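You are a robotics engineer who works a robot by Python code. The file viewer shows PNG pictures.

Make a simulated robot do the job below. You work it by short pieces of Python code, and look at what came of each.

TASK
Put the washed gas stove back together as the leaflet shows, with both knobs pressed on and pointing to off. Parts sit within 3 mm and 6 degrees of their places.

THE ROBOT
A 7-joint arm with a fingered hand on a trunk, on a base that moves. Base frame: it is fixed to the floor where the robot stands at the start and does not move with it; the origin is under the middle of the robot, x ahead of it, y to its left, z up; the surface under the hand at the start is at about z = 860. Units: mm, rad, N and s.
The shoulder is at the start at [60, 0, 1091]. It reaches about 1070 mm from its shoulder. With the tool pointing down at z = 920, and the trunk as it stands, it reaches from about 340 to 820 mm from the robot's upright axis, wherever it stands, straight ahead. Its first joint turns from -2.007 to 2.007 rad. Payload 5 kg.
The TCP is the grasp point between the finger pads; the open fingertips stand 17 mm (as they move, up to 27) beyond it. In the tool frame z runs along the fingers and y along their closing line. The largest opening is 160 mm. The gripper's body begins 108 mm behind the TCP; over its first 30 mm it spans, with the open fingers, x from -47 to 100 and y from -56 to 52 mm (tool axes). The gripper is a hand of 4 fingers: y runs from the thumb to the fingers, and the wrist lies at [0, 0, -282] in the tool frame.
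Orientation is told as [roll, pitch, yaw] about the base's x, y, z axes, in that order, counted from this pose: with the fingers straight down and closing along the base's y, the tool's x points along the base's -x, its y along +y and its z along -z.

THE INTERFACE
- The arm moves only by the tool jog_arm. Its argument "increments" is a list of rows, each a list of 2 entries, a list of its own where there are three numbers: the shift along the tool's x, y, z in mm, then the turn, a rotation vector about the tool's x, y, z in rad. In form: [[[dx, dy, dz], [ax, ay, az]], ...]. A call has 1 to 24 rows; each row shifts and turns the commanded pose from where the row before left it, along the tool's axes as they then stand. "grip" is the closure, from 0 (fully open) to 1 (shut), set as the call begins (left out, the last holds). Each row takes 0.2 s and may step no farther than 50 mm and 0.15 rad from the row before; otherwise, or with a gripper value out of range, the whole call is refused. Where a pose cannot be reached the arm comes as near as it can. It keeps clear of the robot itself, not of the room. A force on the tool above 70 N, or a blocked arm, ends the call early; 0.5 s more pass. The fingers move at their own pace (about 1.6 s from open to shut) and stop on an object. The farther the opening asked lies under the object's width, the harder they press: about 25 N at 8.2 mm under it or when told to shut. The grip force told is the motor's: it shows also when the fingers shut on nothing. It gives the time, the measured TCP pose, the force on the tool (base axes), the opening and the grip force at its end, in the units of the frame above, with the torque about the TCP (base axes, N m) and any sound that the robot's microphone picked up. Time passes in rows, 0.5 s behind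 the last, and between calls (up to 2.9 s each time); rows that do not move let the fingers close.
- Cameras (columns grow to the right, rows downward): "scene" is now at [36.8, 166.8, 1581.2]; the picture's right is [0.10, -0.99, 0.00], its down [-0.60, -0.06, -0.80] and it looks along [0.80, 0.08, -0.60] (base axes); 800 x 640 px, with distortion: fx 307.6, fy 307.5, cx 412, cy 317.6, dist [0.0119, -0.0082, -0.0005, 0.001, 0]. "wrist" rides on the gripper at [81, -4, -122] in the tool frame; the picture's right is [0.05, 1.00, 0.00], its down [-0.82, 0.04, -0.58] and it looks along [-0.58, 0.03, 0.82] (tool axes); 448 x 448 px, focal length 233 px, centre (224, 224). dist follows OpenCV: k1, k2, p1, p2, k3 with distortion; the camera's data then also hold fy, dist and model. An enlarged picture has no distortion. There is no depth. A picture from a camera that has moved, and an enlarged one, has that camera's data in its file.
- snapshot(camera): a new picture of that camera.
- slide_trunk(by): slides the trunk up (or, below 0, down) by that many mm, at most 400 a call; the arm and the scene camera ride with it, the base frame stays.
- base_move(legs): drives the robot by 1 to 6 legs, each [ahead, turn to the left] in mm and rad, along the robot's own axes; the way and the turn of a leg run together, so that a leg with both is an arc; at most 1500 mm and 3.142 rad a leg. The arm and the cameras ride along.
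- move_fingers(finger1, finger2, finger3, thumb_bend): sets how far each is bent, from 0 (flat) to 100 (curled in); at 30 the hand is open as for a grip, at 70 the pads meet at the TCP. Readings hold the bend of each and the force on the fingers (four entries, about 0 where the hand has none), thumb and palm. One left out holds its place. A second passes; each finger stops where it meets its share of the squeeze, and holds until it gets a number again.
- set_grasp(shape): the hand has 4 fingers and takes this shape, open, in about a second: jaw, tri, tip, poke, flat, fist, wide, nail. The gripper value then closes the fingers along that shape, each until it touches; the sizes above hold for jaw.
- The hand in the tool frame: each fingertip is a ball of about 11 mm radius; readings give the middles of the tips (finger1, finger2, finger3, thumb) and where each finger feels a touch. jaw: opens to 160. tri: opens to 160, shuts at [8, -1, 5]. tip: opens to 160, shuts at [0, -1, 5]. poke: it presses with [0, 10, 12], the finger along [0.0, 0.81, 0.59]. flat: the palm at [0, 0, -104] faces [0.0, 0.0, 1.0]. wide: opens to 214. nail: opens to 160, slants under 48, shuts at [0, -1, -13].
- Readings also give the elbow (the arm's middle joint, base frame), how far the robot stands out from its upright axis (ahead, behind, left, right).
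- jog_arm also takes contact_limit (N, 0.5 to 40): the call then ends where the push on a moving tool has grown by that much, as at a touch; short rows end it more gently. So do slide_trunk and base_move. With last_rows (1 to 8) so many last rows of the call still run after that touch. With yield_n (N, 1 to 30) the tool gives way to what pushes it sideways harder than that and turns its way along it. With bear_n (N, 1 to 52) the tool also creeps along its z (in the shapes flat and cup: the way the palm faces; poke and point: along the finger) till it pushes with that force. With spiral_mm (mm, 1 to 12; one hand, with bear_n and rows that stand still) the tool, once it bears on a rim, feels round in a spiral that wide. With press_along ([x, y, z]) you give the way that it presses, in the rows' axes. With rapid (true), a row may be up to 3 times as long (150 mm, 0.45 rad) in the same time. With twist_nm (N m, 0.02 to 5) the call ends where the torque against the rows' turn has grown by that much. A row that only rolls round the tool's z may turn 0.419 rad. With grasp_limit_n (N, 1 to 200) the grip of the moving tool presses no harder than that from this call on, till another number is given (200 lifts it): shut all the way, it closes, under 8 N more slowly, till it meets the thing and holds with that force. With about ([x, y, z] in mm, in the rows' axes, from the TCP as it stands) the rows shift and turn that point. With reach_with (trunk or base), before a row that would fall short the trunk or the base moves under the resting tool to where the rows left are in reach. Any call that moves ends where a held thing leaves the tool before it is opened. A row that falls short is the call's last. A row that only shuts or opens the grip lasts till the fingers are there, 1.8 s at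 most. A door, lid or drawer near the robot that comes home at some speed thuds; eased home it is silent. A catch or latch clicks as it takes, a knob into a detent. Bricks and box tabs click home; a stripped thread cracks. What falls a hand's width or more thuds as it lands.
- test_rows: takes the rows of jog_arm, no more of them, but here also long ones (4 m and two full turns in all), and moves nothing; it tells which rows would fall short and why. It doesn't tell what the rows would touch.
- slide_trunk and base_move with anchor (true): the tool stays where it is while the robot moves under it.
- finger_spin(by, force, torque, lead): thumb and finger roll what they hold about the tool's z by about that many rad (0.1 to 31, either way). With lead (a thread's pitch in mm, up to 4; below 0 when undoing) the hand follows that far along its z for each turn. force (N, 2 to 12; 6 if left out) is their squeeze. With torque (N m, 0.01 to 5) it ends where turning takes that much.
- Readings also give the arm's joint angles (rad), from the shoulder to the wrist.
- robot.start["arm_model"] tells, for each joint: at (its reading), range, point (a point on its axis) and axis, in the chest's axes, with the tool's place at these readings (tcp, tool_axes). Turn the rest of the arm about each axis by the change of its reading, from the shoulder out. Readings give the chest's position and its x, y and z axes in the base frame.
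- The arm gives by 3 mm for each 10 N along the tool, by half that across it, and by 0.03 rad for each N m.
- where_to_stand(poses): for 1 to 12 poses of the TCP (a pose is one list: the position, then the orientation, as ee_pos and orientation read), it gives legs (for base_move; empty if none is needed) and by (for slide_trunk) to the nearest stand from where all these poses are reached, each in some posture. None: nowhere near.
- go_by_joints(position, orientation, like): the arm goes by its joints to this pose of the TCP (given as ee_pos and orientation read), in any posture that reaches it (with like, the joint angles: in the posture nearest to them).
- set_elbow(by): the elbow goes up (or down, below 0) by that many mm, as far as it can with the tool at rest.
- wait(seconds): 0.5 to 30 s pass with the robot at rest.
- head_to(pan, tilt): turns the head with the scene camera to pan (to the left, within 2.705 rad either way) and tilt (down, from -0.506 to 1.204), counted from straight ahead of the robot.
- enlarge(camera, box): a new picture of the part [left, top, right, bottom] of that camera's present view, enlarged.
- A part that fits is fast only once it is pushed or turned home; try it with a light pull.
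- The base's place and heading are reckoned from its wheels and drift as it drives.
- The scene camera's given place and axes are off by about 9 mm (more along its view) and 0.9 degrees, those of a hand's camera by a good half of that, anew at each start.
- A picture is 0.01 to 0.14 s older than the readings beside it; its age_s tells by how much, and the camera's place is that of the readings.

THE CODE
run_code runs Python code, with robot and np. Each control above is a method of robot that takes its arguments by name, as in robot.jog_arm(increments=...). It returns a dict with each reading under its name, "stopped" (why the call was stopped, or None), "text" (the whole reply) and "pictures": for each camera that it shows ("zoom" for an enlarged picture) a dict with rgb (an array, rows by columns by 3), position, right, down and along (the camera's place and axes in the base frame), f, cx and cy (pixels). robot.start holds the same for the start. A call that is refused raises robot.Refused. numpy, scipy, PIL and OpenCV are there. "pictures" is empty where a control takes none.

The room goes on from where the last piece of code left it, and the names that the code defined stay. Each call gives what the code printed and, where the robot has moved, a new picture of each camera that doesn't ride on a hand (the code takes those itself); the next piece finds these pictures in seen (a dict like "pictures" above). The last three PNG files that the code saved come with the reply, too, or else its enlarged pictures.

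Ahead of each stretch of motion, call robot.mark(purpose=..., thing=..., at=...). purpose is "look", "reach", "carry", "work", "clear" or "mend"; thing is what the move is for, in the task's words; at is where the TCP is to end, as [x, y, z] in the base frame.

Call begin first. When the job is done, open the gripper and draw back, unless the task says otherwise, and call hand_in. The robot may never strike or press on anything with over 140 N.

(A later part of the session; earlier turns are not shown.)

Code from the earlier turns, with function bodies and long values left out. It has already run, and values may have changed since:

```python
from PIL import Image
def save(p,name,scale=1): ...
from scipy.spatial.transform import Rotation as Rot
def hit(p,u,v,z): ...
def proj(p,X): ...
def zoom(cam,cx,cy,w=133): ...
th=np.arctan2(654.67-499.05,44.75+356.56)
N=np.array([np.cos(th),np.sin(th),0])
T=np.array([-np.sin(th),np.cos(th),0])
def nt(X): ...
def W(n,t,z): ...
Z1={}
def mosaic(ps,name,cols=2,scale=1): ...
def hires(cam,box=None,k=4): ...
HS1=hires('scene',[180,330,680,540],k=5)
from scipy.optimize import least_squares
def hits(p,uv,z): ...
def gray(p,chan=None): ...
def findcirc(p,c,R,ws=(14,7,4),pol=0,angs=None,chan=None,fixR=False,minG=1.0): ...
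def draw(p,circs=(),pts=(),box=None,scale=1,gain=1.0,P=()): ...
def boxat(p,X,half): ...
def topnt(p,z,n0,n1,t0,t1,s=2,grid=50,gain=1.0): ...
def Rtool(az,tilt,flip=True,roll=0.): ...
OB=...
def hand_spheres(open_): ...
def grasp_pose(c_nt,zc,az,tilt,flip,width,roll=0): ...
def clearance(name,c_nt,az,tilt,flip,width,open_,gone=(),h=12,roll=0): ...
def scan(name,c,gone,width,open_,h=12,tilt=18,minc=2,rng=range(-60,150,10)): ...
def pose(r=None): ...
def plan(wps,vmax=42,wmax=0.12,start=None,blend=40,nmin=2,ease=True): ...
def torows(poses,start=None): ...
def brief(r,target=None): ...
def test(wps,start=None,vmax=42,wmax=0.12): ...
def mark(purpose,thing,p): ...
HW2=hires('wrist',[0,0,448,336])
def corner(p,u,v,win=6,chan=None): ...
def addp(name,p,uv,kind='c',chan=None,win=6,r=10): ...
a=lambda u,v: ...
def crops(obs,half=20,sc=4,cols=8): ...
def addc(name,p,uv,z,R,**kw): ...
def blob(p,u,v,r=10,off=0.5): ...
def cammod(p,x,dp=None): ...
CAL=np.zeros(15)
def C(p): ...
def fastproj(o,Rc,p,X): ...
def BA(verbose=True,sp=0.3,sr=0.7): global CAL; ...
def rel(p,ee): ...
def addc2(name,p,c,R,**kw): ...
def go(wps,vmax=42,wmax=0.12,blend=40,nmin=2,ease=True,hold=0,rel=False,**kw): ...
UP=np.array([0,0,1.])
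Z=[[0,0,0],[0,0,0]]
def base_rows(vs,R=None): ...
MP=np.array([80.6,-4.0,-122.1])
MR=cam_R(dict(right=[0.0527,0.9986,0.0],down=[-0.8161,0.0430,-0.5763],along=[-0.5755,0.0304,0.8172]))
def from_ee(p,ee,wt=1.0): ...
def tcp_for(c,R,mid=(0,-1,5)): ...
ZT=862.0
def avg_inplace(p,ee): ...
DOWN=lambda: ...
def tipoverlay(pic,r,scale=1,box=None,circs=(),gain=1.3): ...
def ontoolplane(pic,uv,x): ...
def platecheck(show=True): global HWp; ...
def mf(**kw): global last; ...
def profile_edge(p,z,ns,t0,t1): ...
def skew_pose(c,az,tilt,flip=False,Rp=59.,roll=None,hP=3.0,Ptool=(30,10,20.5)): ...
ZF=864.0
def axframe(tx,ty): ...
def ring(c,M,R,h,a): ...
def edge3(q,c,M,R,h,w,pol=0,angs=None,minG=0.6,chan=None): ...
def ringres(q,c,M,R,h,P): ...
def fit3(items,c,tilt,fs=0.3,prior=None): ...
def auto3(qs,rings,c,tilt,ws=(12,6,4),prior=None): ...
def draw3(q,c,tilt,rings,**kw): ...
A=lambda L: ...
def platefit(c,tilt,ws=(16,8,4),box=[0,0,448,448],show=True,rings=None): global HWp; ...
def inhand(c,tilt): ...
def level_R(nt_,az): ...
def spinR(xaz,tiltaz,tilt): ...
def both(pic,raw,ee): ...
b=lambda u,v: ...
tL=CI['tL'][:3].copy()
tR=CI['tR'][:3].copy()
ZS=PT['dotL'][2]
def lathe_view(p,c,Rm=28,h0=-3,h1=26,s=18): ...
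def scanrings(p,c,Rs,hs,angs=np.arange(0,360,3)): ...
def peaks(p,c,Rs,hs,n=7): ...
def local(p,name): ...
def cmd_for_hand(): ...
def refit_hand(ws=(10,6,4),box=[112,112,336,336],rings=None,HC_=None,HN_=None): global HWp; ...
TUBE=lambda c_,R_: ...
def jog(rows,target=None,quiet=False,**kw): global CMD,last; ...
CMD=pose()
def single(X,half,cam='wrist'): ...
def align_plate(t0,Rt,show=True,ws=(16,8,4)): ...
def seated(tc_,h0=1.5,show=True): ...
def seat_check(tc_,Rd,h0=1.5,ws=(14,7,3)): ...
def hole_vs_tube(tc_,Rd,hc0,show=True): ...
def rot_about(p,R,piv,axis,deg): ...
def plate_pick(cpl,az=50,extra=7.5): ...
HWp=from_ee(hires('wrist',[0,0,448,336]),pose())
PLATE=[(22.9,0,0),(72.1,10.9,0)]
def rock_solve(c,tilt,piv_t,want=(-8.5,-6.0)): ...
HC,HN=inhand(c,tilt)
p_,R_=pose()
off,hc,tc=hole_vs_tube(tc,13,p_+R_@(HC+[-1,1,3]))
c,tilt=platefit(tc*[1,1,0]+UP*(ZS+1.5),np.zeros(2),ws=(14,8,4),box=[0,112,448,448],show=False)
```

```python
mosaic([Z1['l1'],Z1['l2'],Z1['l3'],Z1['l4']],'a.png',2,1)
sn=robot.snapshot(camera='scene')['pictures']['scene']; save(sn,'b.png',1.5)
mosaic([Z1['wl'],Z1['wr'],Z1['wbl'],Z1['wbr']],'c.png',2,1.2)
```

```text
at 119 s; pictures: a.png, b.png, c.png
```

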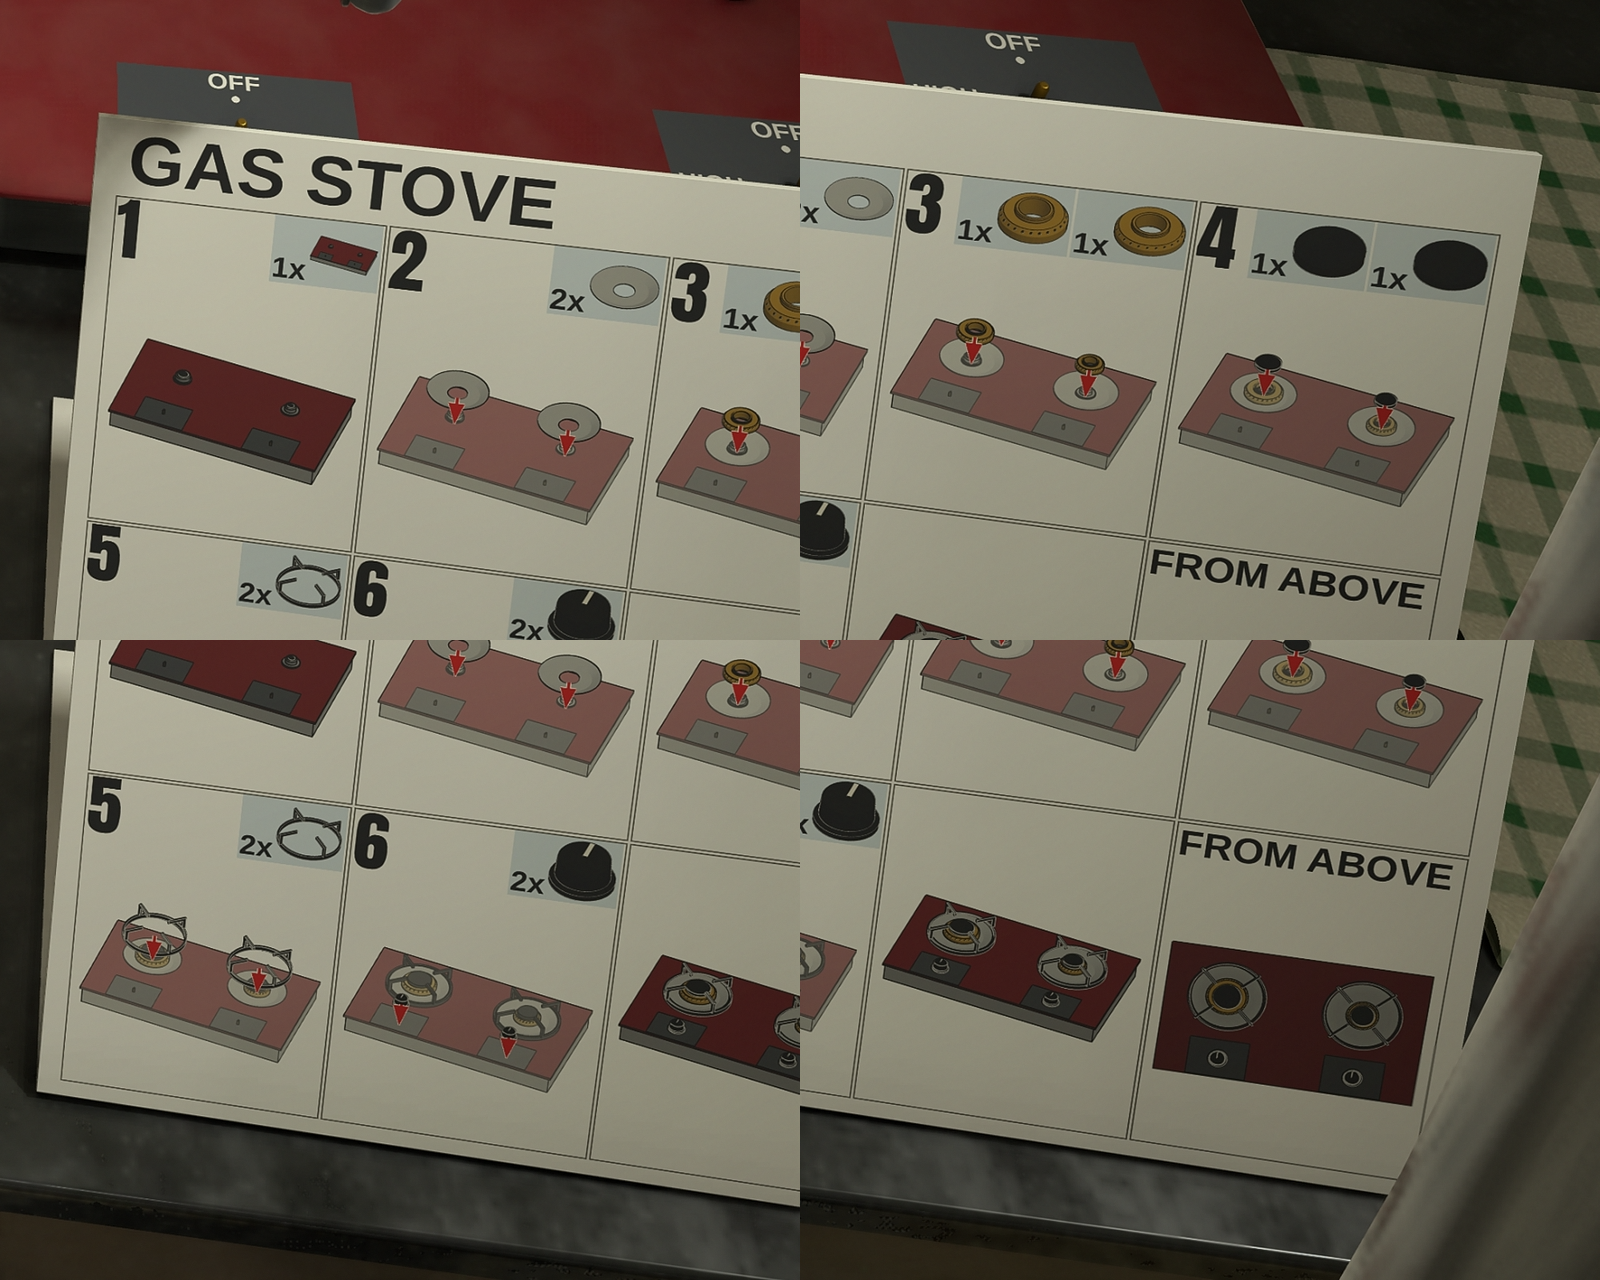

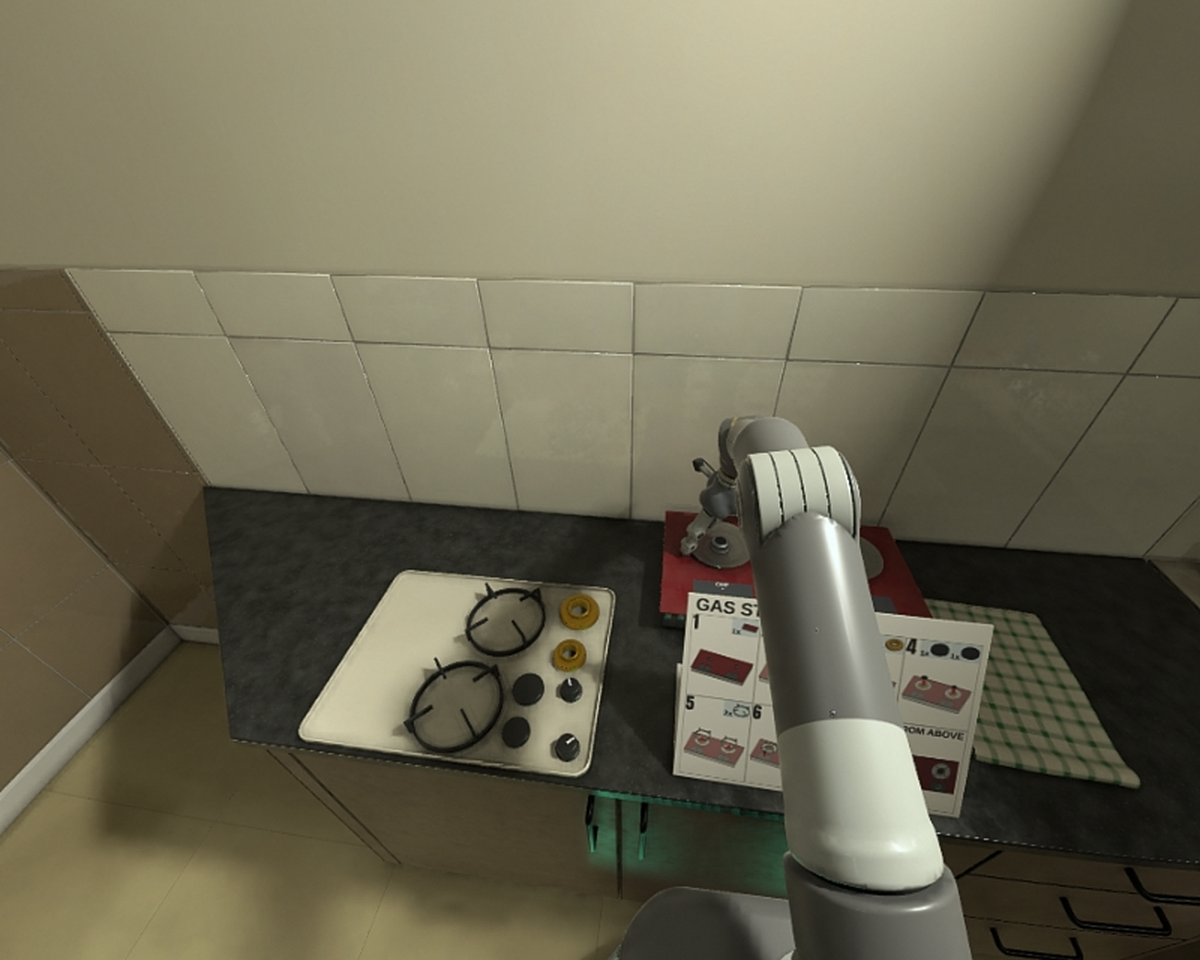

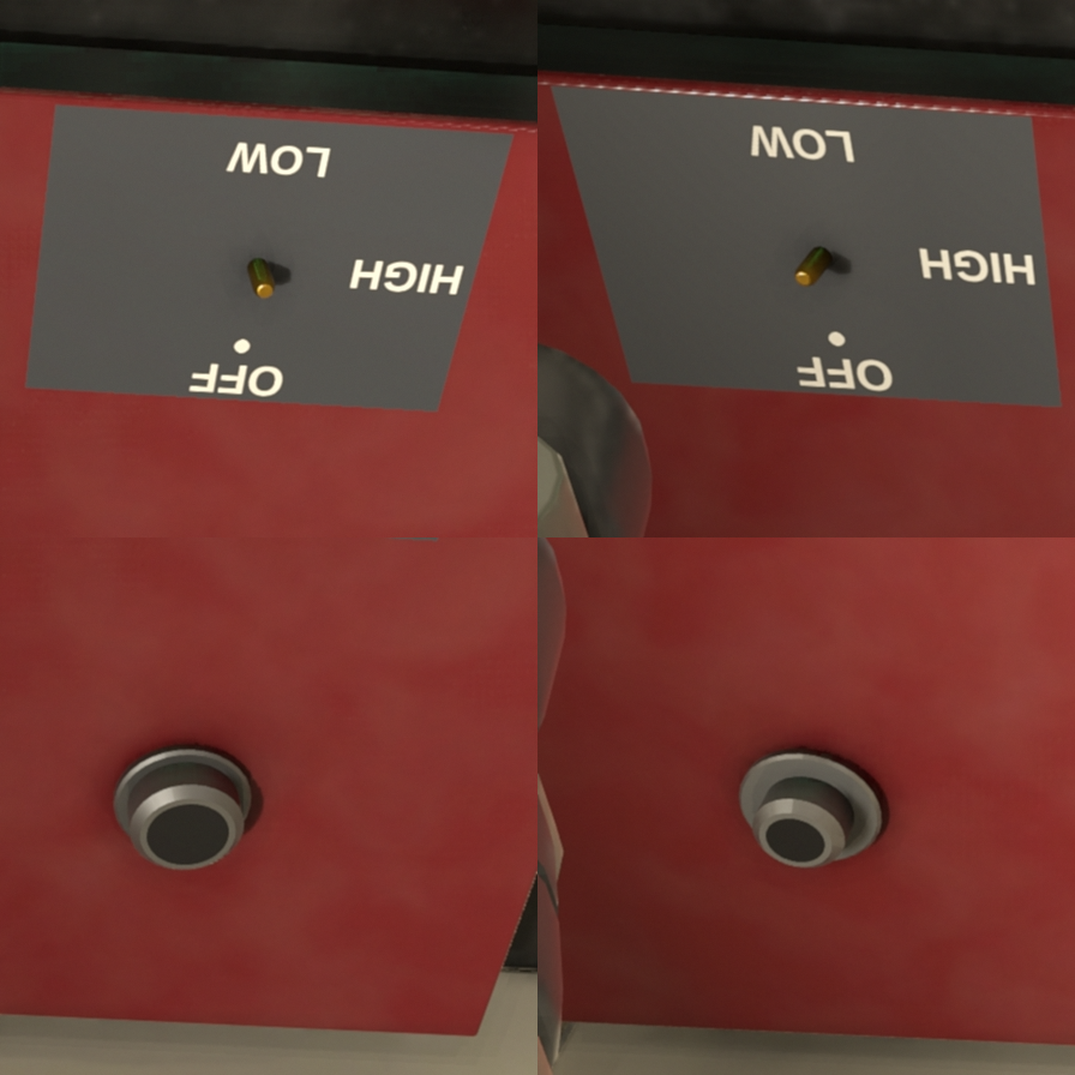

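```python
print(PLATE, ZF, ZT if 'ZT' in globals() else None)
qW=C(HW2); qS=C(HS1)
print(nt(qW['position']),nt(qS['position']), qW['f'], qS['f'])
hb=W(752,86,ZF); hs=W(650,84,ZF)
for nm,c,Rn in (('big',hb,19),('small',hs,15)):
    for q in (qW,qS):
        f=findcirc(q,[c[0],c[1],ZF+30],Rn+1,ws=(10,6,3))
        print(nm,nt(f['c']),round(f['R'],2),round(f['rms'],2),f['n'])
ims=[draw(q,box=boxat(q,c+[0,0,15],h),scale=s,gain=1.3) for q,h,s in ((qW,130,2.6),(qS,85,4)) for c in (hb,hs)]
mosaic(ims,'a.png',2)
```

```text
[(22.9, 0, 0), (72.1, 10.9, 0)] 864.0 862.0
[ 511.08   18.72 1294.9 ] [ 164.25  -80.97 1683.91] 930.5 1539.7
big [746.29  86.89 894.  ] 19.95 0.63 90
big [750.95  87.23 894.  ] 25.96 1.05 89
small [645.88  85.01 894.  ] 14.38 0.09 89
small [643.87  83.88 894.  ] 14.47 0.06 90
at 119 s; pictures: a.png
```

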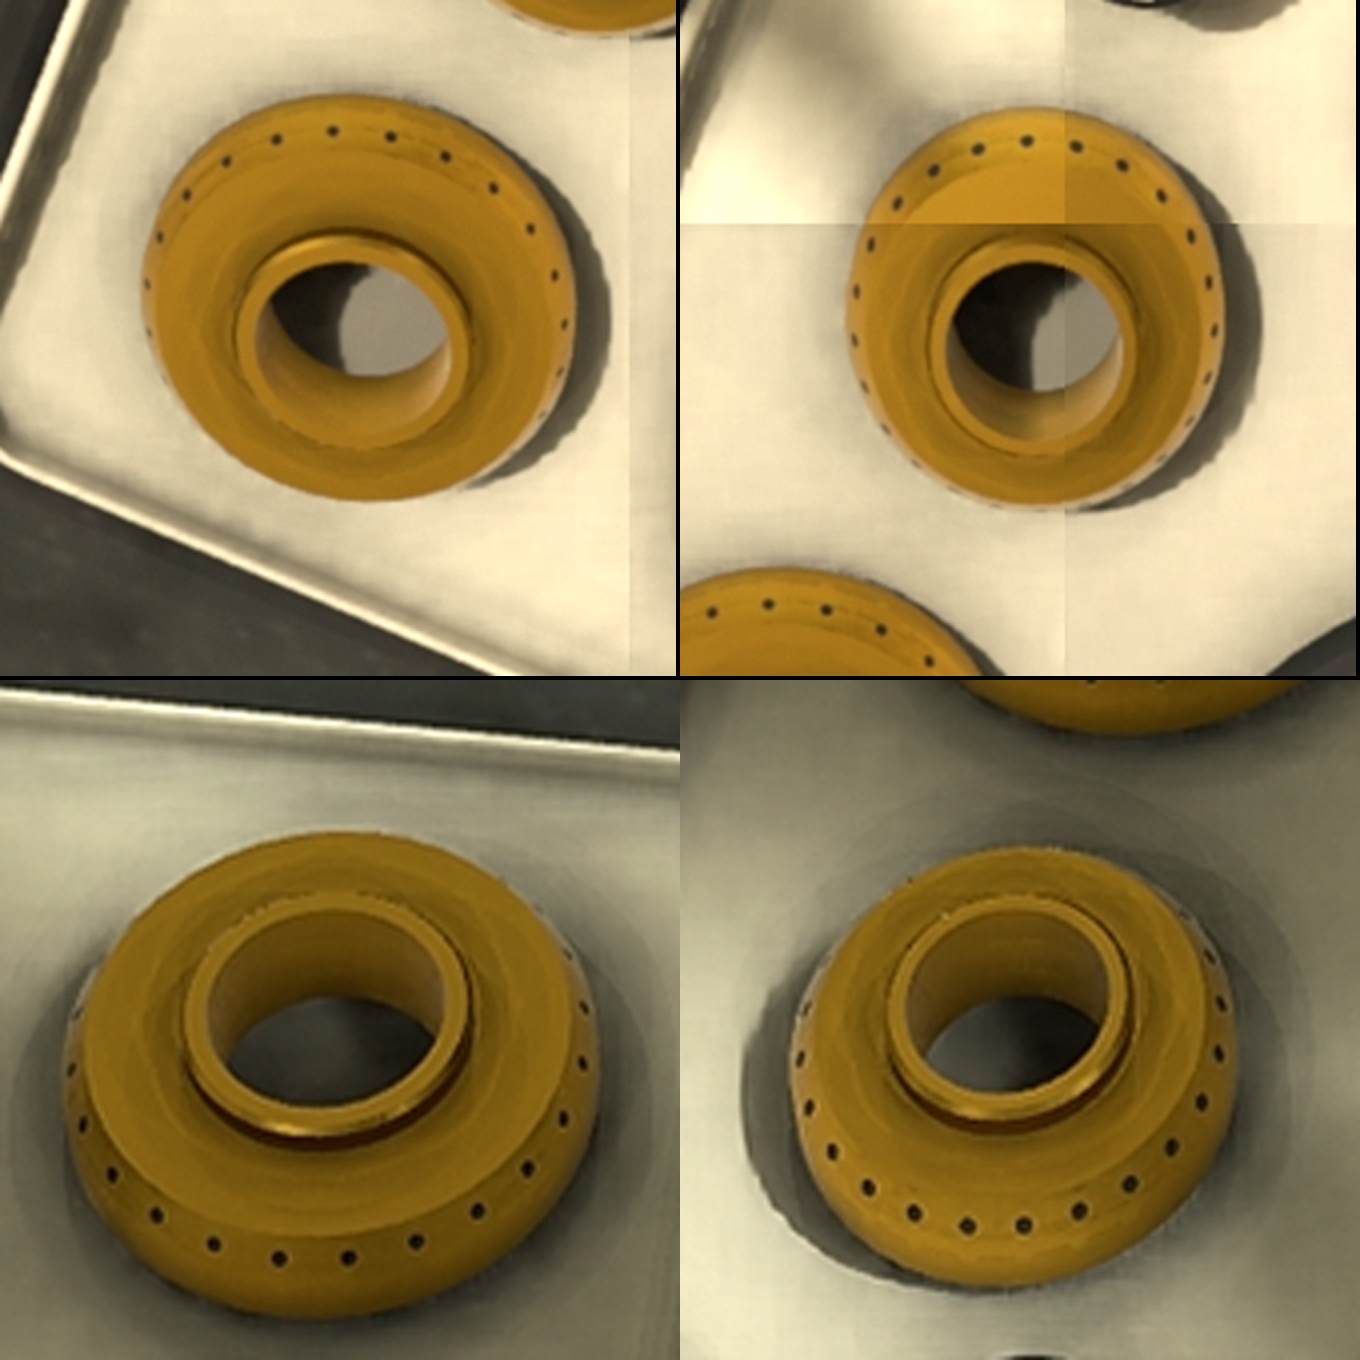

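```python
HEAD={}
for nm,c,Rn,h0 in (('big',W(749,86,ZF),18.5,27),('small',W(648,85,ZF),14.5,25)):
    best=None
    for h in np.arange(20,32,1.):
        try:
            fs=[findcirc(q,[c[0],c[1],ZF+h],Rn,ws=(5,3,2),fixR=False) for q in (qW,qS)]
        except Exception as e: continue
        print(nm,h,[(np.round(nt(f['c'])[:2],1).tolist(),round(f['R'],1),round(f['rms'],2)) for f in fs])
```

```text
big 20.0 [([750.1, 88.7], np.float64(18.8), 0.11), ([750.5, 87.9], np.float64(18.6), 0.1)]
big 21.0 [([749.5, 88.6], np.float64(18.7), 0.1), ([749.8, 87.7], np.float64(18.6), 0.1)]
big 22.0 [([748.9, 88.4], np.float64(18.7), 0.11), ([749.0, 87.5], np.float64(18.6), 0.1)]
big 23.0 [([748.3, 88.2], np.float64(18.6), 0.11), ([748.3, 87.3], np.float64(18.6), 0.1)]
big 24.0 [([749.3, 86.9], np.float64(20.4), 0.47), ([747.6, 87.1], np.float64(18.5), 0.1)]
big 25.0 [([748.6, 86.5], np.float64(20.4), 0.26), ([746.8, 86.9], np.float64(18.5), 0.1)]
big 26.0 [([748.6, 87.2], np.float64(20.3), 0.36), ([746.1, 86.7], np.float64(18.5), 0.1)]
big 27.0 [([747.4, 86.2], np.float64(20.3), 0.26), ([745.4, 86.5], np.float64(18.5), 0.11)]
big 28.0 [([747.5, 87.1], np.float64(20.1), 0.38), ([745.2, 84.4], np.float64(20.0), 0.22)]
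big 29.0 [([746.7, 86.3], np.float64(20.2), 0.47), ([744.9, 84.5], np.float64(20.0), 0.3)]
big 30.0 [([746.4, 86.5], np.float64(20.0), 0.42), ([744.7, 84.7], np.float64(19.8), 0.35)]
big 31.0 [([745.9, 86.3], np.float64(19.9), 0.34), ([743.9, 84.5], np.float64(19.8), 0.27)]
small 20.0 [([649.2, 86.7], np.float64(14.7), 0.09), ([649.9, 86.0], np.float64(14.6), 0.07)]
small 21.0 [([648.9, 86.5], np.float64(14.7), 0.09), ([649.3, 85.8], np.float64(14.6), 0.07)]
small 22.0 [([648.6, 86.3], np.float64(14.7), 0.08), ([648.7, 85.5], np.float64(14.6), 0.07)]
small 23.0 [([648.2, 86.2], np.float64(14.6), 0.08), ([648.1, 85.3], np.float64(14.6), 0.06)]
small 24.0 [([647.9, 86.0], np.float64(14.6), 0.08), ([647.5, 85.1], np.float64(14.6), 0.07)]
small 25.0 [([647.6, 85.8], np.float64(14.6), 0.08), ([646.9, 84.9], np.float64(14.6), 0.07)]
small 26.0 [([647.2, 85.7], np.float64(14.5), 0.08), ([646.3, 84.7], np.float64(14.5), 0.07)]
small 27.0 [([646.9, 85.5], np.float64(14.5), 0.09), ([645.7, 84.5], np.float64(14.5), 0.07)]
small 28.0 [([646.5, 85.3], np.float64(14.5), 0.08), ([645.1, 84.3], np.float64(14.5), 0.06)]
small 29.0 [([646.2, 85.2], np.float64(14.4), 0.09), ([645.2, 83.1], np.float64(15.5), 0.24)]
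small 30.0 [([646.8, 86.0], np.float64(15.5), 0.25), ([644.7, 82.9], np.float64(15.5), 0.24)]
small 31.0 [([646.5, 85.8], np.float64(15.4), 0.2), ([644.2, 82.8], np.float64(15.4), 0.25)]
at 119 s; pictures: none, as the robot has not moved
```

```python
hB=W(747.8,87.5,ZF); hS=W(647.8,85.6,ZF)
from scipy.ndimage import gaussian_filter, minimum_filter, label
def ports(q,c,R0,h0):
    g=gray(q); pts=[]
    b=[int(v) for v in boxat(q,c+[0,0,12],140 if q is qW else 90)]
    sub=g[b[1]:b[3],b[0]:b[2]]; d=gaussian_filter(sub,1.0)-gaussian_filter(sub,3.5)
    m=(d==minimum_filter(d,7))&(d<-5)
    for v,u in zip(*np.nonzero(m)):
        X=hit(q,u+b[0]+.5,v+b[1]+.5,ZF+h0); r_=np.linalg.norm((X-c)[:2])
        if abs(r_-R0)<2.5:
            w=np.clip(-d[v-2:v+3,u-2:u+3],0,None); 
            if w.shape!=(5,5): continue
            yy,xx=np.mgrid[-2:3,-2:3]; pts.append([u+b[0]+.5+(w*xx).sum()/w.sum(),v+b[1]+.5+(w*yy).sum()/w.sum()])
    return np.array(pts)
for nm,c,R0 in (('big',hB,40),('small',hS,31)):
    for q in (qW,qS):
        top=findcirc(q,[c[0],c[1],ZF+23],18.55 if nm=='big' else 14.55,ws=(3,2)); c0=top['c']
        P=ports(q,c,R0,13)
        def f(v):
            X=hits(q,P,ZF+v[1]); return np.linalg.norm((X-c0)[:,:2],axis=1)-v[0]
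        r=least_squares(f,[R0,13],loss='cauchy',f_scale=0.15); print(nm,len(P),'ports R,h (top=23)',r.x.round(2),np.round(r.fun,1))
        Rs=np.arange(12,46,0.25); hs_=np.arange(-3,26,0.5)
        p_=HW2 if q is qW else HS1
        print('   ',peaks(p_,[c0[0],c0[1],ZF],Rs,hs_,10))
```

```text
big 28 ports R,h (top=23) [39.54 13.36] [-0.  -0.   0.2 -0.2  0.3  3.5 -0.2  0.7 -0.   0.9  1.4  0.1  1.2 -1.2  0.1  1.1 -0.7 -2.2 -0.4 -0.2 -1.8  0.1  0.2  0.   0.  -0.3  0.  -0.3]
    [(42.2, 11.0, 3.3), (41.2, 13.5, 3.0), (18.8, 23.0, 3.0), (22.5, 21.0, 2.9), (38.0, 18.0, 2.8), (16.5, 5.5, 2.8), (39.5, 15.0, 2.7), (42.2, 3.0, 2.6), (21.2, 18.0, 2.5), (18.5, 12.5, 2.4)]
big 20 ports R,h (top=23) [39.41 13.78] [ 0.2 -0.  -0.2  0.  -0.1 -0.3  0.6  0.4  0.5  0.1  0.5 -1.2  0.1  0.2 -0.1  0.1 -0.1 -0.1 -0.1 -0.1]
    [(18.5, 23.0, 3.4), (38.0, 18.0, 2.9), (21.2, 19.0, 2.8), (22.5, 21.5, 2.8), (23.0, 17.5, 2.4), (20.0, 25.5, 2.3), (16.8, 12.5, 2.2), (39.5, 15.5, 2.2), (18.2, 14.5, 2.1), (41.0, 14.0, 2.1)]
small 40 ports R,h (top=23) [32.03  6.  ] [ 0.1  0.   0.1 -4.4 -4.4 -0.  -4.1 -0.1 -4.1 -3.5 -0.  -3.6 -2.9  0.1 -0.8 -3.1 -2.1 -1.  -2.4 -1.2  1.1  1.1 -0.4 -1.6 -0.4  1.6  1.9  0.3  2.3
  0.8 -1.   2.9 -0.5 -1.3 -0.8 -0.   0.2 -0.1  0.1  3.3]
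    [(14.8, 23.0, 4.0), (32.8, 6.0, 3.5), (32.2, 10.5, 3.3), (31.2, 14.5, 3.2), (14.0, 2.5, 3.1), (17.0, 22.5, 3.0), (28.0, 17.5, 2.9), (31.8, 1.0, 2.9), (16.8, 17.0, 2.8), (12.5, 15.5, 2.7)]
small 20 ports R,h (top=23) [30.14 14.93] [ 1.2  1.4  1.5  0.1  2.3  2.4 -0.4 -0.1 -0.1  3.3 -0.1 -0.  -0.1  0.  -0.   0.1 -0.   0.1  0.   0. ]
    [(14.5, 23.0, 3.7), (16.8, 19.5, 3.3), (17.5, 21.5, 3.1), (15.8, 25.0, 2.9), (18.0, 17.5, 2.9), (14.0, 14.5, 2.4), (12.0, 11.0, 2.3), (12.2, 8.5, 2.3), (12.0, 18.0, 2.3), (15.0, 12.5, 2.2)]
at 119 s; pictures: none, as the robot has not moved
```

```python
def two(c,R,hs,pol=0,ws=(6,3,2),angs=None):
    for h in hs:
        fs=[findcirc(q,[c[0],c[1],ZF+h],R,ws=ws,pol=pol,angs=angs) for q in (qW,qS)]
        print('  h',h,[(np.round(nt(f['c'])[:2],1).tolist(),round(float(f['R']),1),round(f['rms'],2),f['n']) for f in fs])
for nm,c,R in (('bigcap',W(572,144,0),29.5),('smallcap',W(498,143,0),24.5)):
    print(nm); two(c,R,(3,5,7),pol=1)
    for p_ in (HW2,HS1):
        f=findcirc(C(p_),[c[0],c[1],ZF+4],R,ws=(6,3,2),pol=1)
        print('   ',peaks(p_,[f['c'][0],f['c'][1],ZF],np.arange(15,34,0.25),np.arange(-3,14,0.5),5))
for nm,c in (('g1',W(710,233,0)),('g2',W(530,261,0))):
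    print(nm); two(c,82,(3,5),pol=1); two(c,73,(3,5),pol=-1)
im=topnt(qW,ZF+11.7,430,830,-10,400,s=2.2,gain=1.0); Image.fromarray(im).save('a.png')
print({k:(len(v),v.min(0).round(0),v.max(0).round(0)) for k,v in OB.items()})
```

```text
bigcap
  h 3 [([573.8, 147.1], 29.9, 0.19, 74), ([573.9, 147.1], 31.0, 0.38, 81)]
  h 5 [([573.6, 146.6], 29.8, 0.32, 90), ([572.7, 147.3], 31.4, 0.25, 75)]
  h 7 [([573.4, 146.0], 29.6, 0.31, 90), ([571.5, 146.9], 31.5, 0.29, 72)]
    [(29.8, 4.0, 4.8), (28.8, 7.5, 4.5), (29.8, 13.5, 4.0), (31.0, 9.0, 3.8), (27.0, 2.0, 1.7)]
    [(31.2, 4.0, 5.0), (32.5, 1.5, 3.6), (29.2, 8.5, 3.1), (28.0, 9.0, 3.1), (27.5, -3.0, 2.2)]
smallcap
  h 3 [([498.9, 145.4], 24.7, 0.24, 90), ([498.6, 145.9], 25.9, 0.28, 78)]
  h 5 [([498.9, 144.8], 24.6, 0.24, 90), ([497.6, 145.8], 26.1, 0.27, 75)]
  h 7 [([499.0, 144.2], 24.4, 0.23, 90), ([496.7, 145.3], 26.1, 0.25, 75)]
    [(24.5, 3.5, 4.8), (23.8, 7.0, 4.8), (24.5, 13.5, 4.8), (26.0, 10.0, 4.0), (26.0, 0.0, 2.6)]
    [(25.8, 4.0, 5.2), (27.0, 6.5, 3.7), (27.5, 1.0, 3.5), (24.2, 8.5, 3.5), (22.8, -3.0, 2.3)]
g1
  h 3 [([711.6, 236.1], 83.3, 0.54, 80), ([712.5, 233.2], 83.8, 0.54, 80)]
  h 5 [([710.5, 236.3], 82.4, 0.51, 72), ([711.2, 232.4], 83.6, 0.49, 76)]
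  h 3 [([708.7, 232.5], 73.8, 0.22, 65), ([710.4, 234.8], 70.5, 0.41, 73)]
  h 5 [([708.0, 234.8], 70.9, 0.34, 67), ([709.2, 233.8], 70.4, 0.41, 73)]
g2
  h 3 [([529.6, 262.8], 80.8, 0.16, 53), ([531.1, 264.5], 82.9, 0.44, 79)]
  h 5 [([529.1, 264.8], 82.3, 0.39, 67), ([530.2, 263.6], 82.7, 0.42, 79)]
  h 3 [([530.2, 260.8], 74.1, 0.11, 57), ([529.2, 260.8], 73.8, 0.17, 52)]
  h 5 [([530.1, 259.6], 73.8, 0.11, 57), ([529.3, 260.7], 72.5, 0.36, 52)]
{'tray': (2736, array([435.,   1.,   1.]), array([823., 512.,  11.])), 'p1': (2392, array([632., 317.,   1.]), array([778., 462.,  11.])), 'p2': (2392, array([461., 343.,   1.]), array([607., 489.,  11.])), 'g1': (1272, array([634., 145.,   5.]), array([796., 307.,  42.])), 'g2': (1272, array([452., 172.,   5.]), array([614., 334.,  42.])), 'hb': (2223, array([712.,  37.,   2.]), array([796., 121.,  30.])), 'hs': (1624, array([619.,  43.,   2.]), array([685., 109.,  30.])), 'cb': (978, array([548., 108.,   2.]), array([606., 166.,  10.])), 'cs': (737, array([477., 111.,   2.]), array([526., 159.,  10.])), 'k1': (970, array([567.,  39.,   2.]), array([607.,  79.,  27.])), 'k2': (970, array([470.,  23.,   2.]), array([510.,  63.,  27.]))}
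at 119 s; pictures: a.png
```

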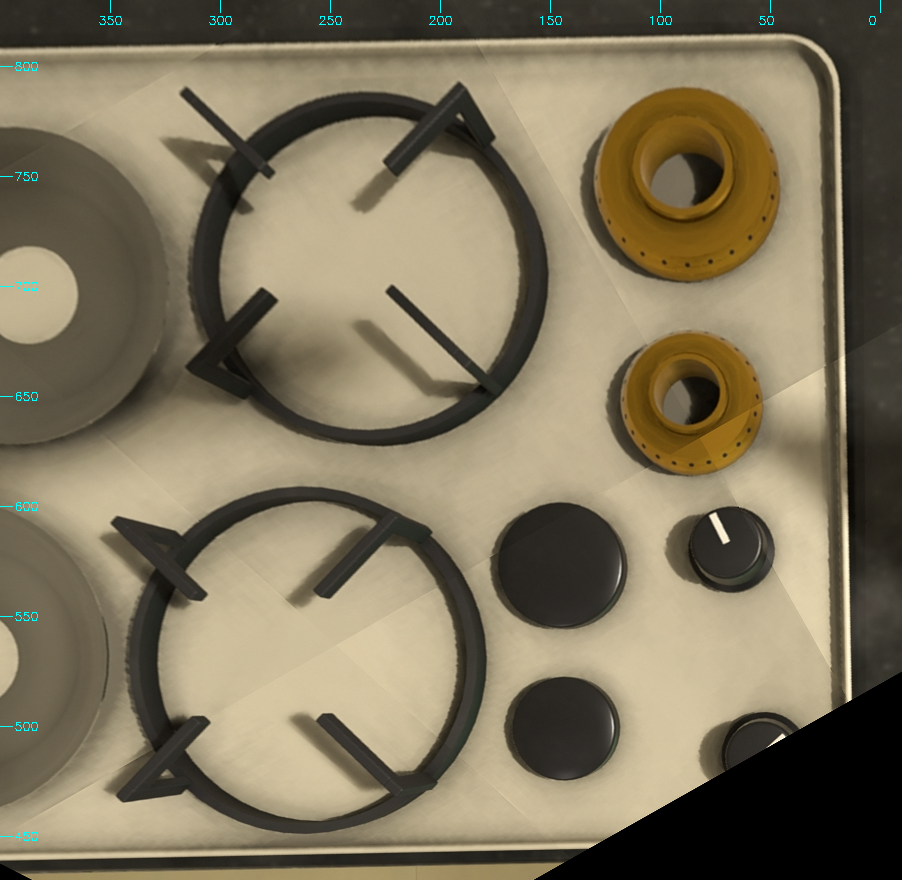

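```python
ZT=ZF
def lathe(c,prof,step=2.5):
    P=[]
    for R_,h in prof:
        n_=max(1,int(2*np.pi*R_/step)); a_=np.linspace(0,2*np.pi,n_,endpoint=False)
        P.append(np.c_[c[0]+R_*np.cos(a_),c[1]+R_*np.sin(a_),np.full(n_,h)])
    return np.vstack(P)
def seg(a,b,step=2.):
    a=np.array(a,float); b=np.array(b,float); n_=int(np.linalg.norm(b-a)/step)+2; return a+np.linspace(0,1,n_)[:,None]*(b-a)
def grate(c,a0):
    P=[lathe(c,[(74,9),(82,9),(78,10),(82,2),(74,2)])]
    for k in range(4):
        a_=np.radians(a0+90*k); e=np.array([np.cos(a_),np.sin(a_),0]); s_=np.array([-e[1],e[0],0]); o=np.array([c[0],c[1],0])
        for w in (-2.5,2.5):
            for r_ in (76,87): P.append(seg(o+e*r_+s_*w+[0,0,1],o+e*r_+s_*w+[0,0,42]))
            for h in (34,42): P.append(seg(o+e*35+s_*w+[0,0,h],o+e*87+s_*w+[0,0,h]))
    return np.vstack(P)
tr_=[]
for ins,h in ((-1.5,11.7),(2,11.7),(5,6),(8,1)):
    yaw=np.radians(1.2); ex=np.array([np.cos(yaw),np.sin(yaw)]); ey=np.array([-ex[1],ex[0]]); c0=np.array([626.3,263.0]); a_,b_=182.3-ins,245.7-ins; r_=22-ins
    pts=[]
    for sx,sy,a0 in ((1,1,0),(-1,1,90),(-1,-1,180),(1,-1,270)):
        for d in np.radians(np.arange(a0,a0+91,6)): pts.append([sx*(a_-r_)+r_*np.cos(d),sy*(b_-r_)+r_*np.sin(d)])
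    pts=np.array(pts+[pts[0]]); pts=np.vstack([seg(pts[i],pts[i+1]) for i in range(len(pts)-1)])
    tr_.append(np.c_[c0+pts[:,:1]*ex+pts[:,1:]*ey,np.full(len(pts),h)])
POS=dict(hb=(747.8,87.5),hs=(647.8,85.6),cb=(573.5,146.5),cs=(498.8,145.0),k1=(588,71.4-1),k2=(491.1,47.9),g1=(709,233.5),g2=(530,261))
OB={'tray':np.vstack(tr_),'g1':grate(POS['g1'],45),'g2':grate(POS['g2'],45),
 'hb':lathe(POS['hb'],[(42,2),(42,7),(40,12),(38,18),(30,18),(22,23)]),'hs':lathe(POS['hs'],[(33,2),(33,7),(31,12),(29,18),(18,23)]),
 'cb':lathe(POS['cb'],[(30,2),(30,8),(24,9),(18,9),(12,9),(6,9)]),'cs':lathe(POS['cs'],[(25,2),(25,8),(18,9),(12,9),(6,9)]),
 'k1':lathe((583,68),[(20,2),(17,8),(16.5,15),(16,23),(8,23)]),'k2':lathe((491,47),[(20,2),(17,8),(16.5,15),(16,23),(8,23)])}
TREES={}
allP=np.vstack(list(OB.values())); X=np.array([W(p[0],p[1],ZF+p[2]) for p in allP[::3]])
b=boxat(qS,W(630,170,ZF),420)
Image.fromarray(draw(qS,P=[proj(qS,X)],box=b,scale=1.6)).save('a.png')
scan('hb',POS['hb'],(),84,96,h=13.5,tilt=15)
scan('hs',POS['hs'],('hb',),66,78,h=13.5,tilt=15)
```

```text
hb gone ()
   True -50:4.5(th-tray) -40:5.0(f3-tray) -30:2.1(f2-tray) 40:6.3(f2-tray) 50:4.6(f2-tray) 130:3.4(f2-tray) 140:8.3(th-tray)
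   False -50:3.2(f2-tray) -40:6.8(f1-tray) -30:3.3(th-tray) 130:4.1(th-tray) 140:7.6(f2-tray)
hs gone ('hb',)
   True -40:4.8(f3-tray) -30:8.6(f2-tray) -20:5.4(f2-tray) -10:3.2(f2-tray) 0:2.4(f2-tray) 10:3.0(f2-tray) 20:5.0(f2-tray) 30:7.9(f2-tray) 40:6.9(th-cb) 50:5.3(th-cb) 60:6.7(th-cb) 70:6.0(f3-tray) 130:2.3(th-k1) 140:8.4(f3-g1)
   False -20:6.4(th-tray) 20:5.7(th-tray) 50:4.7(f2-cb) 60:5.9(f2-cb) 70:6.3(f2-k1) 130:2.1(f2-k1) 140:9.6(f2-k1)
at 119 s; pictures: a.png
```

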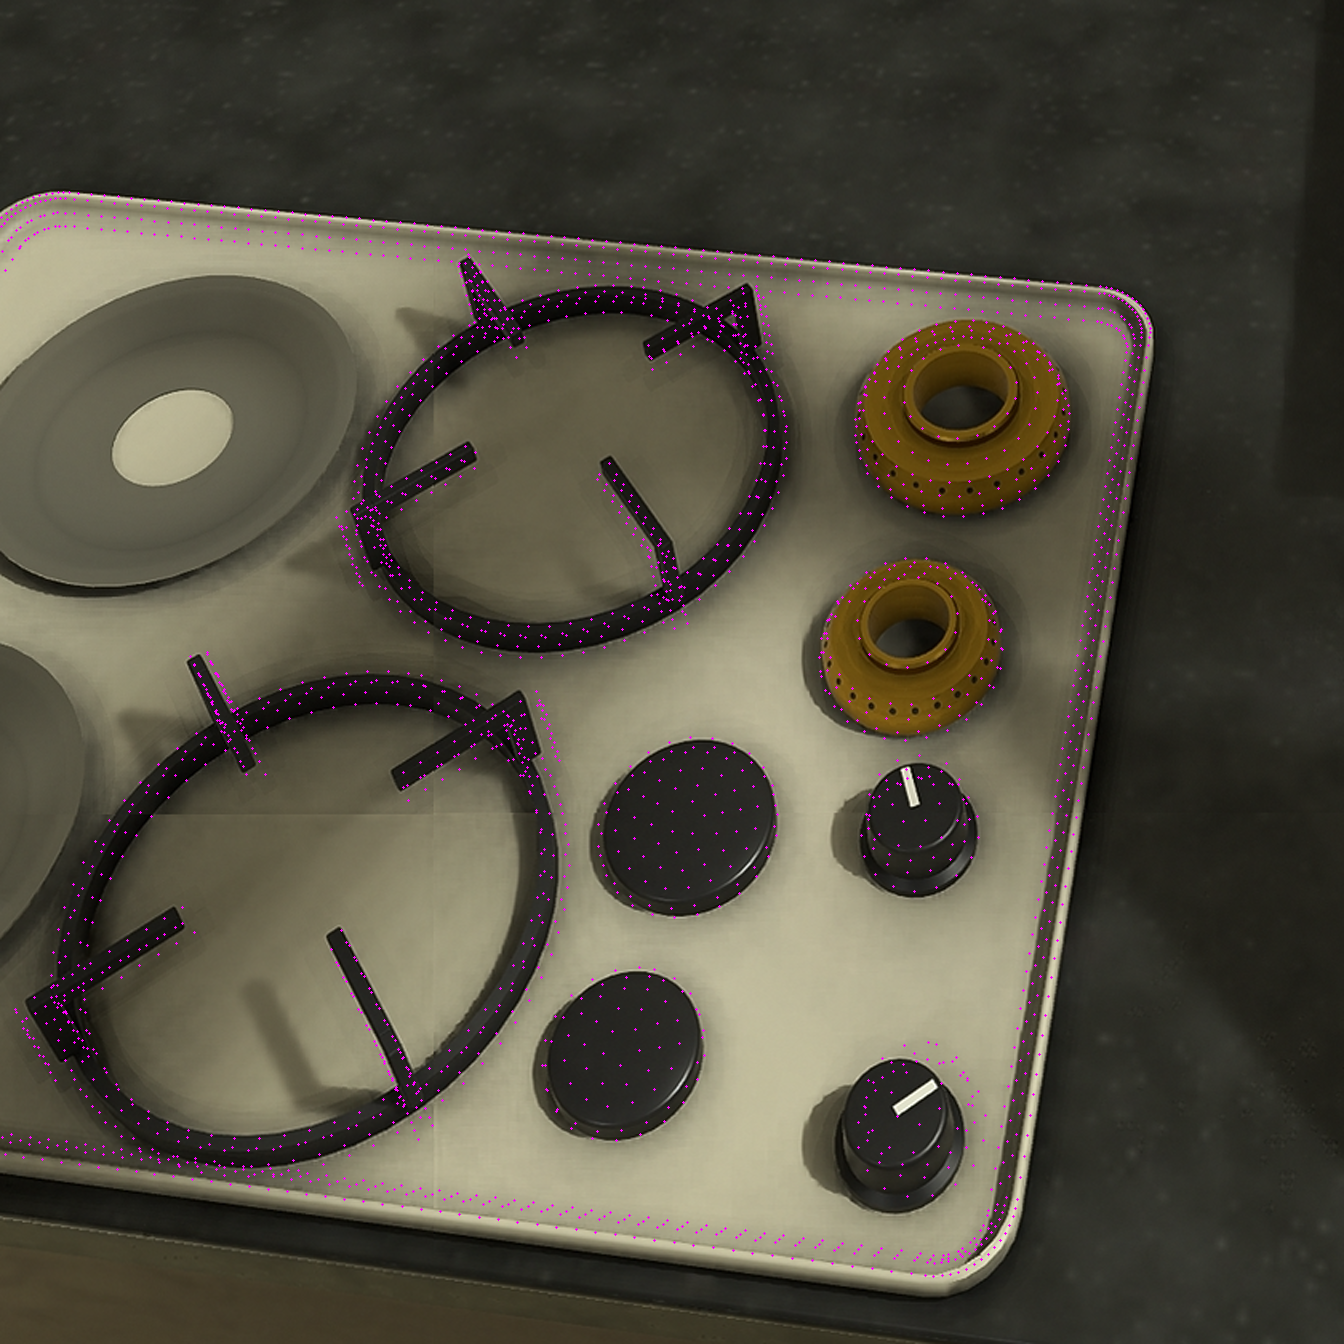

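```python
p0,R0=pose()
mark('clear','left drip plate',p0+[0,0,60])
r=mf(thumb_bend=20)
if max(r['finger forces'])<0.3:
    r=go([(p0+[0,0,60],R0)],vmax=20,grasp_limit_n=25)
    c,tilt,res=platefit(np.array([tL[0],tL[1],ZS+1.]),[0,0])[:3]
    print(nt(c),np.degrees(tilt))
```

```text
Traceback (most recent call last):
  File "code85", line 2, in <module>
    p0,R0=pose()
          ~~~~^^
  File "code15", line 6, in pose
    r=r or last; return np.array(r['ee_pos'],float),Rof(r['orientation'])
                                                    ~~~^^^^^^^^^^^^^^^^^^
  File "code13", line 4, in Rof
    def Rof(o): return Rot.from_euler('xyz',o).as_matrix()@R0
                       ~~~~~~~~~~~~~~~~~~~~~~~~~~~~~~~~~~~^~~
ValueError: matmul: Input operand 1 does not have enough dimensions (has 0, gufunc core with signature (n?,k),(k,m?)->(n?,m?) requires 1)
at 119 s; pictures: none, as the robot has not moved
```

```python
R0=np.diag([-1.,1,-1])
RZERO=R0.copy()
def Rof(o): return Rot.from_euler('xyz',o).as_matrix()@np.diag([-1.,1,-1])
def oof(R): return Rot.from_matrix(R@np.diag([-1.,1,-1])).as_euler('xyz')
pp,RR=pose(); print(nt(pp),nt(CMD[0]),np.degrees(Rot.from_matrix(RR@CMD[1].T).as_rotvec()))
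print(MP,MR,CAL, N,T,UP,th,tL,tR)
```

```text
[ 935.57 -188.4   955.8 ] [ 935.8  -188.38  954.91] [-0.09  0.23 -0.05]
[  80.6   -4.  -122.1] [[ 0.05  1.   -0.  ]
 [-0.82  0.04 -0.58]
 [-0.58  0.03  0.82]] [-7.53  2.76  4.96  4.29 -0.47 -7.1  -0.53 -5.04 -0.82 -2.77  2.96 -2.68 -2.71 -3.12  9.2 ] [0.93 0.36 0.  ] [-0.36  0.93  0.  ] [0. 0. 1.] 0.36992772877346497 [933.21 145.99 947.87] [1035.9  -104.17  947.8 ]
at 119 s; pictures: none, as the robot has not moved
```

```python
pA,RA=pose()
mark('clear','left drip plate',pA+[0,0,60])
r=mf(thumb_bend=20)
if max(r['finger forces'])<0.3:
    r=go([(pA+[0,0,60],RA)],vmax=20,grasp_limit_n=25)
    cP,tP=platefit(np.array([tL[0],tL[1],ZS+1.]),np.zeros(2),ws=(10,6,3))
    print('offset from tube',nt(cP-tL))
```

```text
t=120.4 stop=None nt=[ 935.67 -188.44  955.7 ] F=[-0.4 -1.   0.4] T=[0.03 0.01 0.  ] w=103.6 gf=0.0 ff=[0.0, 0.1, 0.0, 0.1, 0.0, 0.0]
   q [-0.148, 0.955, -0.218, 1.147, 0.016, 1.047, 0.504] elbow [ 525.35 -199.11 1392.2 ] chest z 1199.1 tips [[29.8, 8.8, 4.2], [-0.7, 122.8, -14.1], [-29.5, 87.5, 10.3], [-0.6, -106.2, -3.4]]
   >> mean force: [0.18, -0.07, -0.05]
   bend [71.0, 3.0, 30.0, 27.0]
t=121.9 stop=None nt=[ 936.51 -187.91 1015.  ] F=[ 0.4 -0.3  0.1] T=[ 0.   -0.03  0.01] w=102.5 gf=0.1 ff=[0.0, 0.0, 0.1, 0.0, 0.0, 0.0] err=[ 0.94  0.49 -0.8 ] rot=[ 0.05 -0.15  0.04]
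   q [-0.157, 0.887, -0.237, 1.115, -0.037, 1.169, 0.482] elbow [ 512.71 -201.82 1416.6 ] chest z 1199.1 tips [[29.8, 8.8, 4.2], [-0.7, 122.8, -14.1], [-30.3, 99.7, 4.2], [0.1, -105.0, -0.9]]
   >> joints allow a turn about the tool's z of: [3.142, -3.84]
hole [ 922.58 -202.52  927.53] tilt deg 0.5 normal [-0.01  0.    1.  ] res 0.14
rim centre in tool [-32.92  -2.11  72.  ] normal in tool [0.168, 0.051, -0.985]
offset from tube [ -0.29  -1.24 -20.34]
at 122 s; pictures: scene, a.png
```

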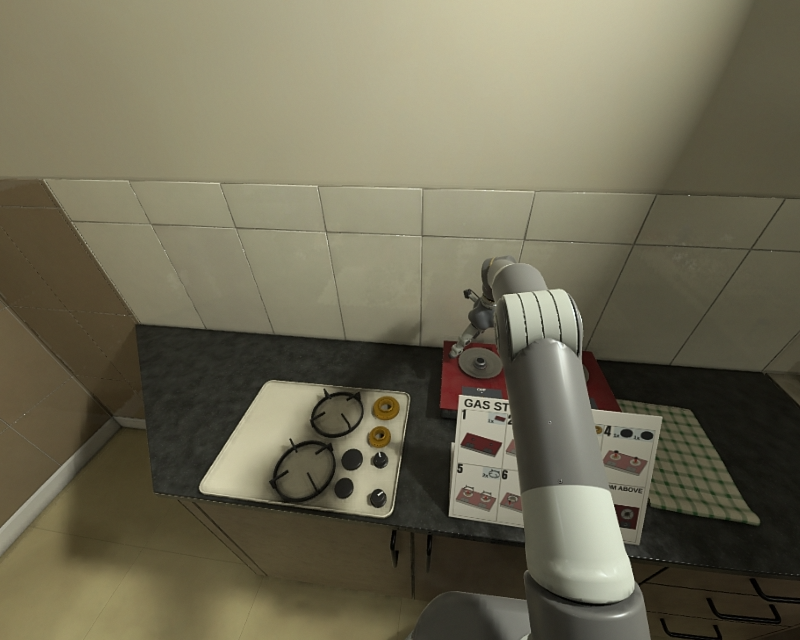

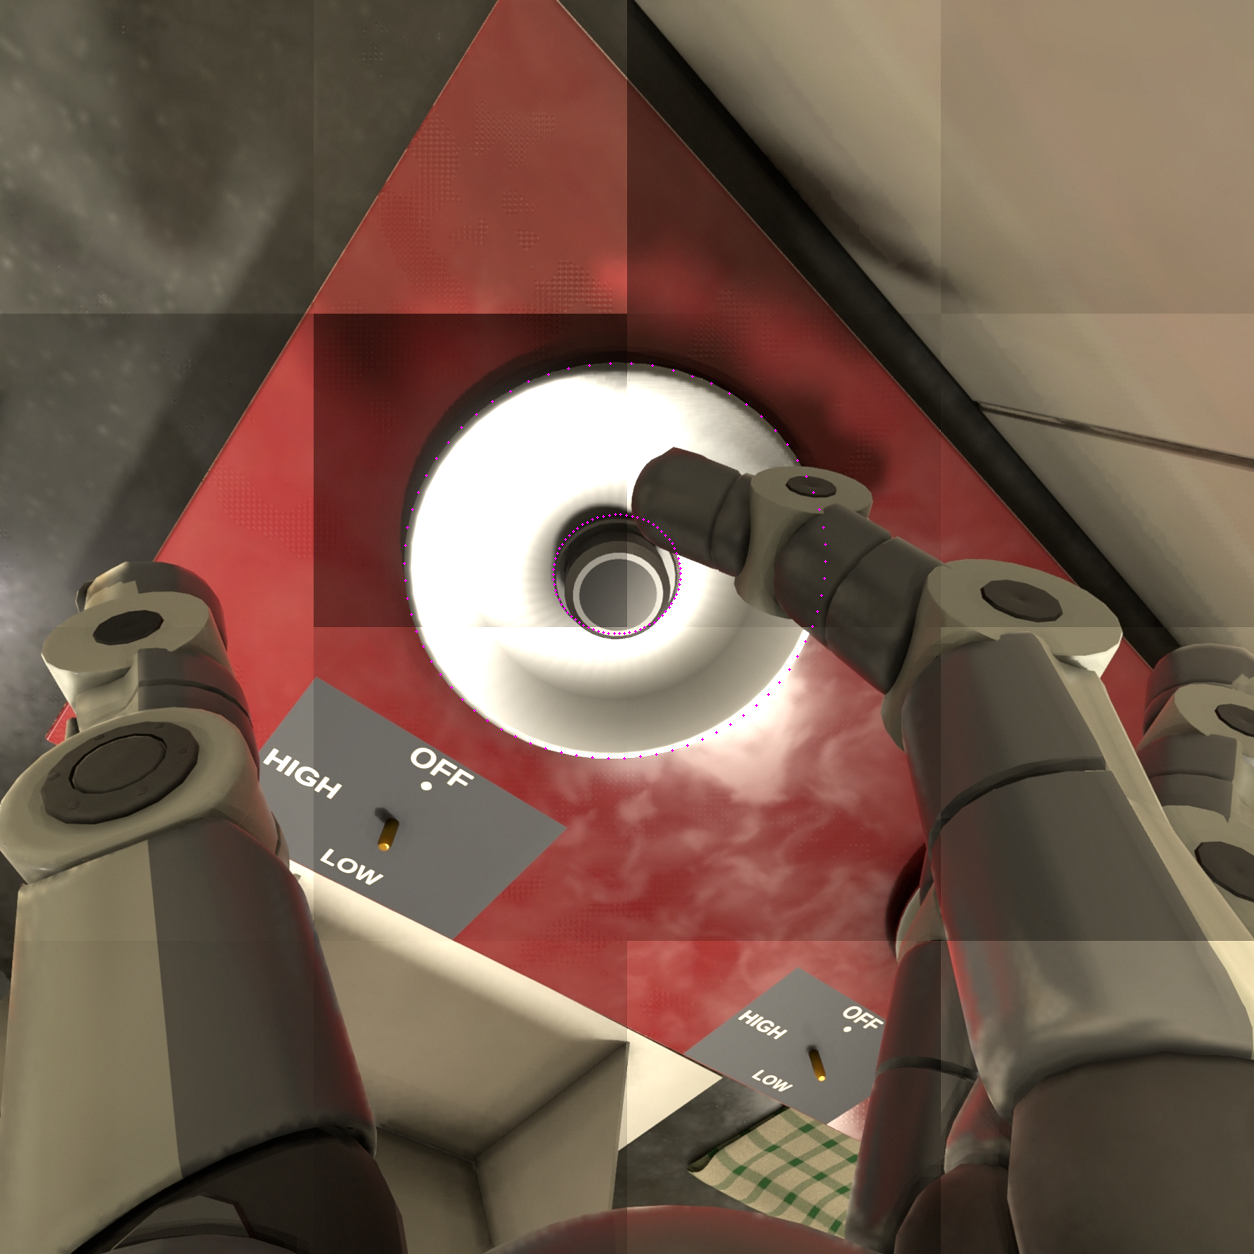

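```python
SP=[HWp]
RhB=Rtool(42,14,True)
gB=tcp_for(W(*POS['hb'],ZF+14.0),RhB,mid=(0,-1,7))
mark('reach','big burner head',gB)
r=go([(W(800,10,1010),RhB),(gB+[0,0,48],RhB)],vmax=42,blend=60,grip=1-98/160,hold=1)
print(r['shape'])
HWp=from_ee(hires('wrist',[56,112,392,336]),pose()); q=C(HWp)
f=findcirc(q,W(*POS['hb'],ZF+23),18.55,ws=(16,8,4)); print(nt(f['c']),f['R'],f['rms'],f['n'])
Image.fromarray(tipoverlay(HWp,r,circs=[(f['c'],f['R'])],gain=1.0)).save('a.png')
```

```text
t=124.5 stop=None nt=[747.22  86.5  931.8 ] F=[-0.3  0.  -0.6] T=[-0.04 -0.02  0.02] w=99.4 gf=0.0 ff=[0.0, 0.1, 0.0, 0.0, 0.0, 0.0] err=[ 0.01  0.87 -0.99] rot=[-0.09  0.11 -0.01]
   q [-0.62, 0.726, -0.176, 1.663, 0.159, 0.625, 0.965] elbow [ 423.35  -83.51 1461.7 ] chest z 1199.1 tips [[29.8, 123.2, -13.9], [-0.9, 58.7, 6.2], [-29.9, 124.5, -15.7], [0.2, -62.3, 4.1]]
   >> joints allow a turn about the tool's z of: [2.793, -4.712]
tip
[747.67  87.61 887.  ] 18.627066990523005 0.06539117874414829 86
at 125 s; pictures: scene, a.png
```

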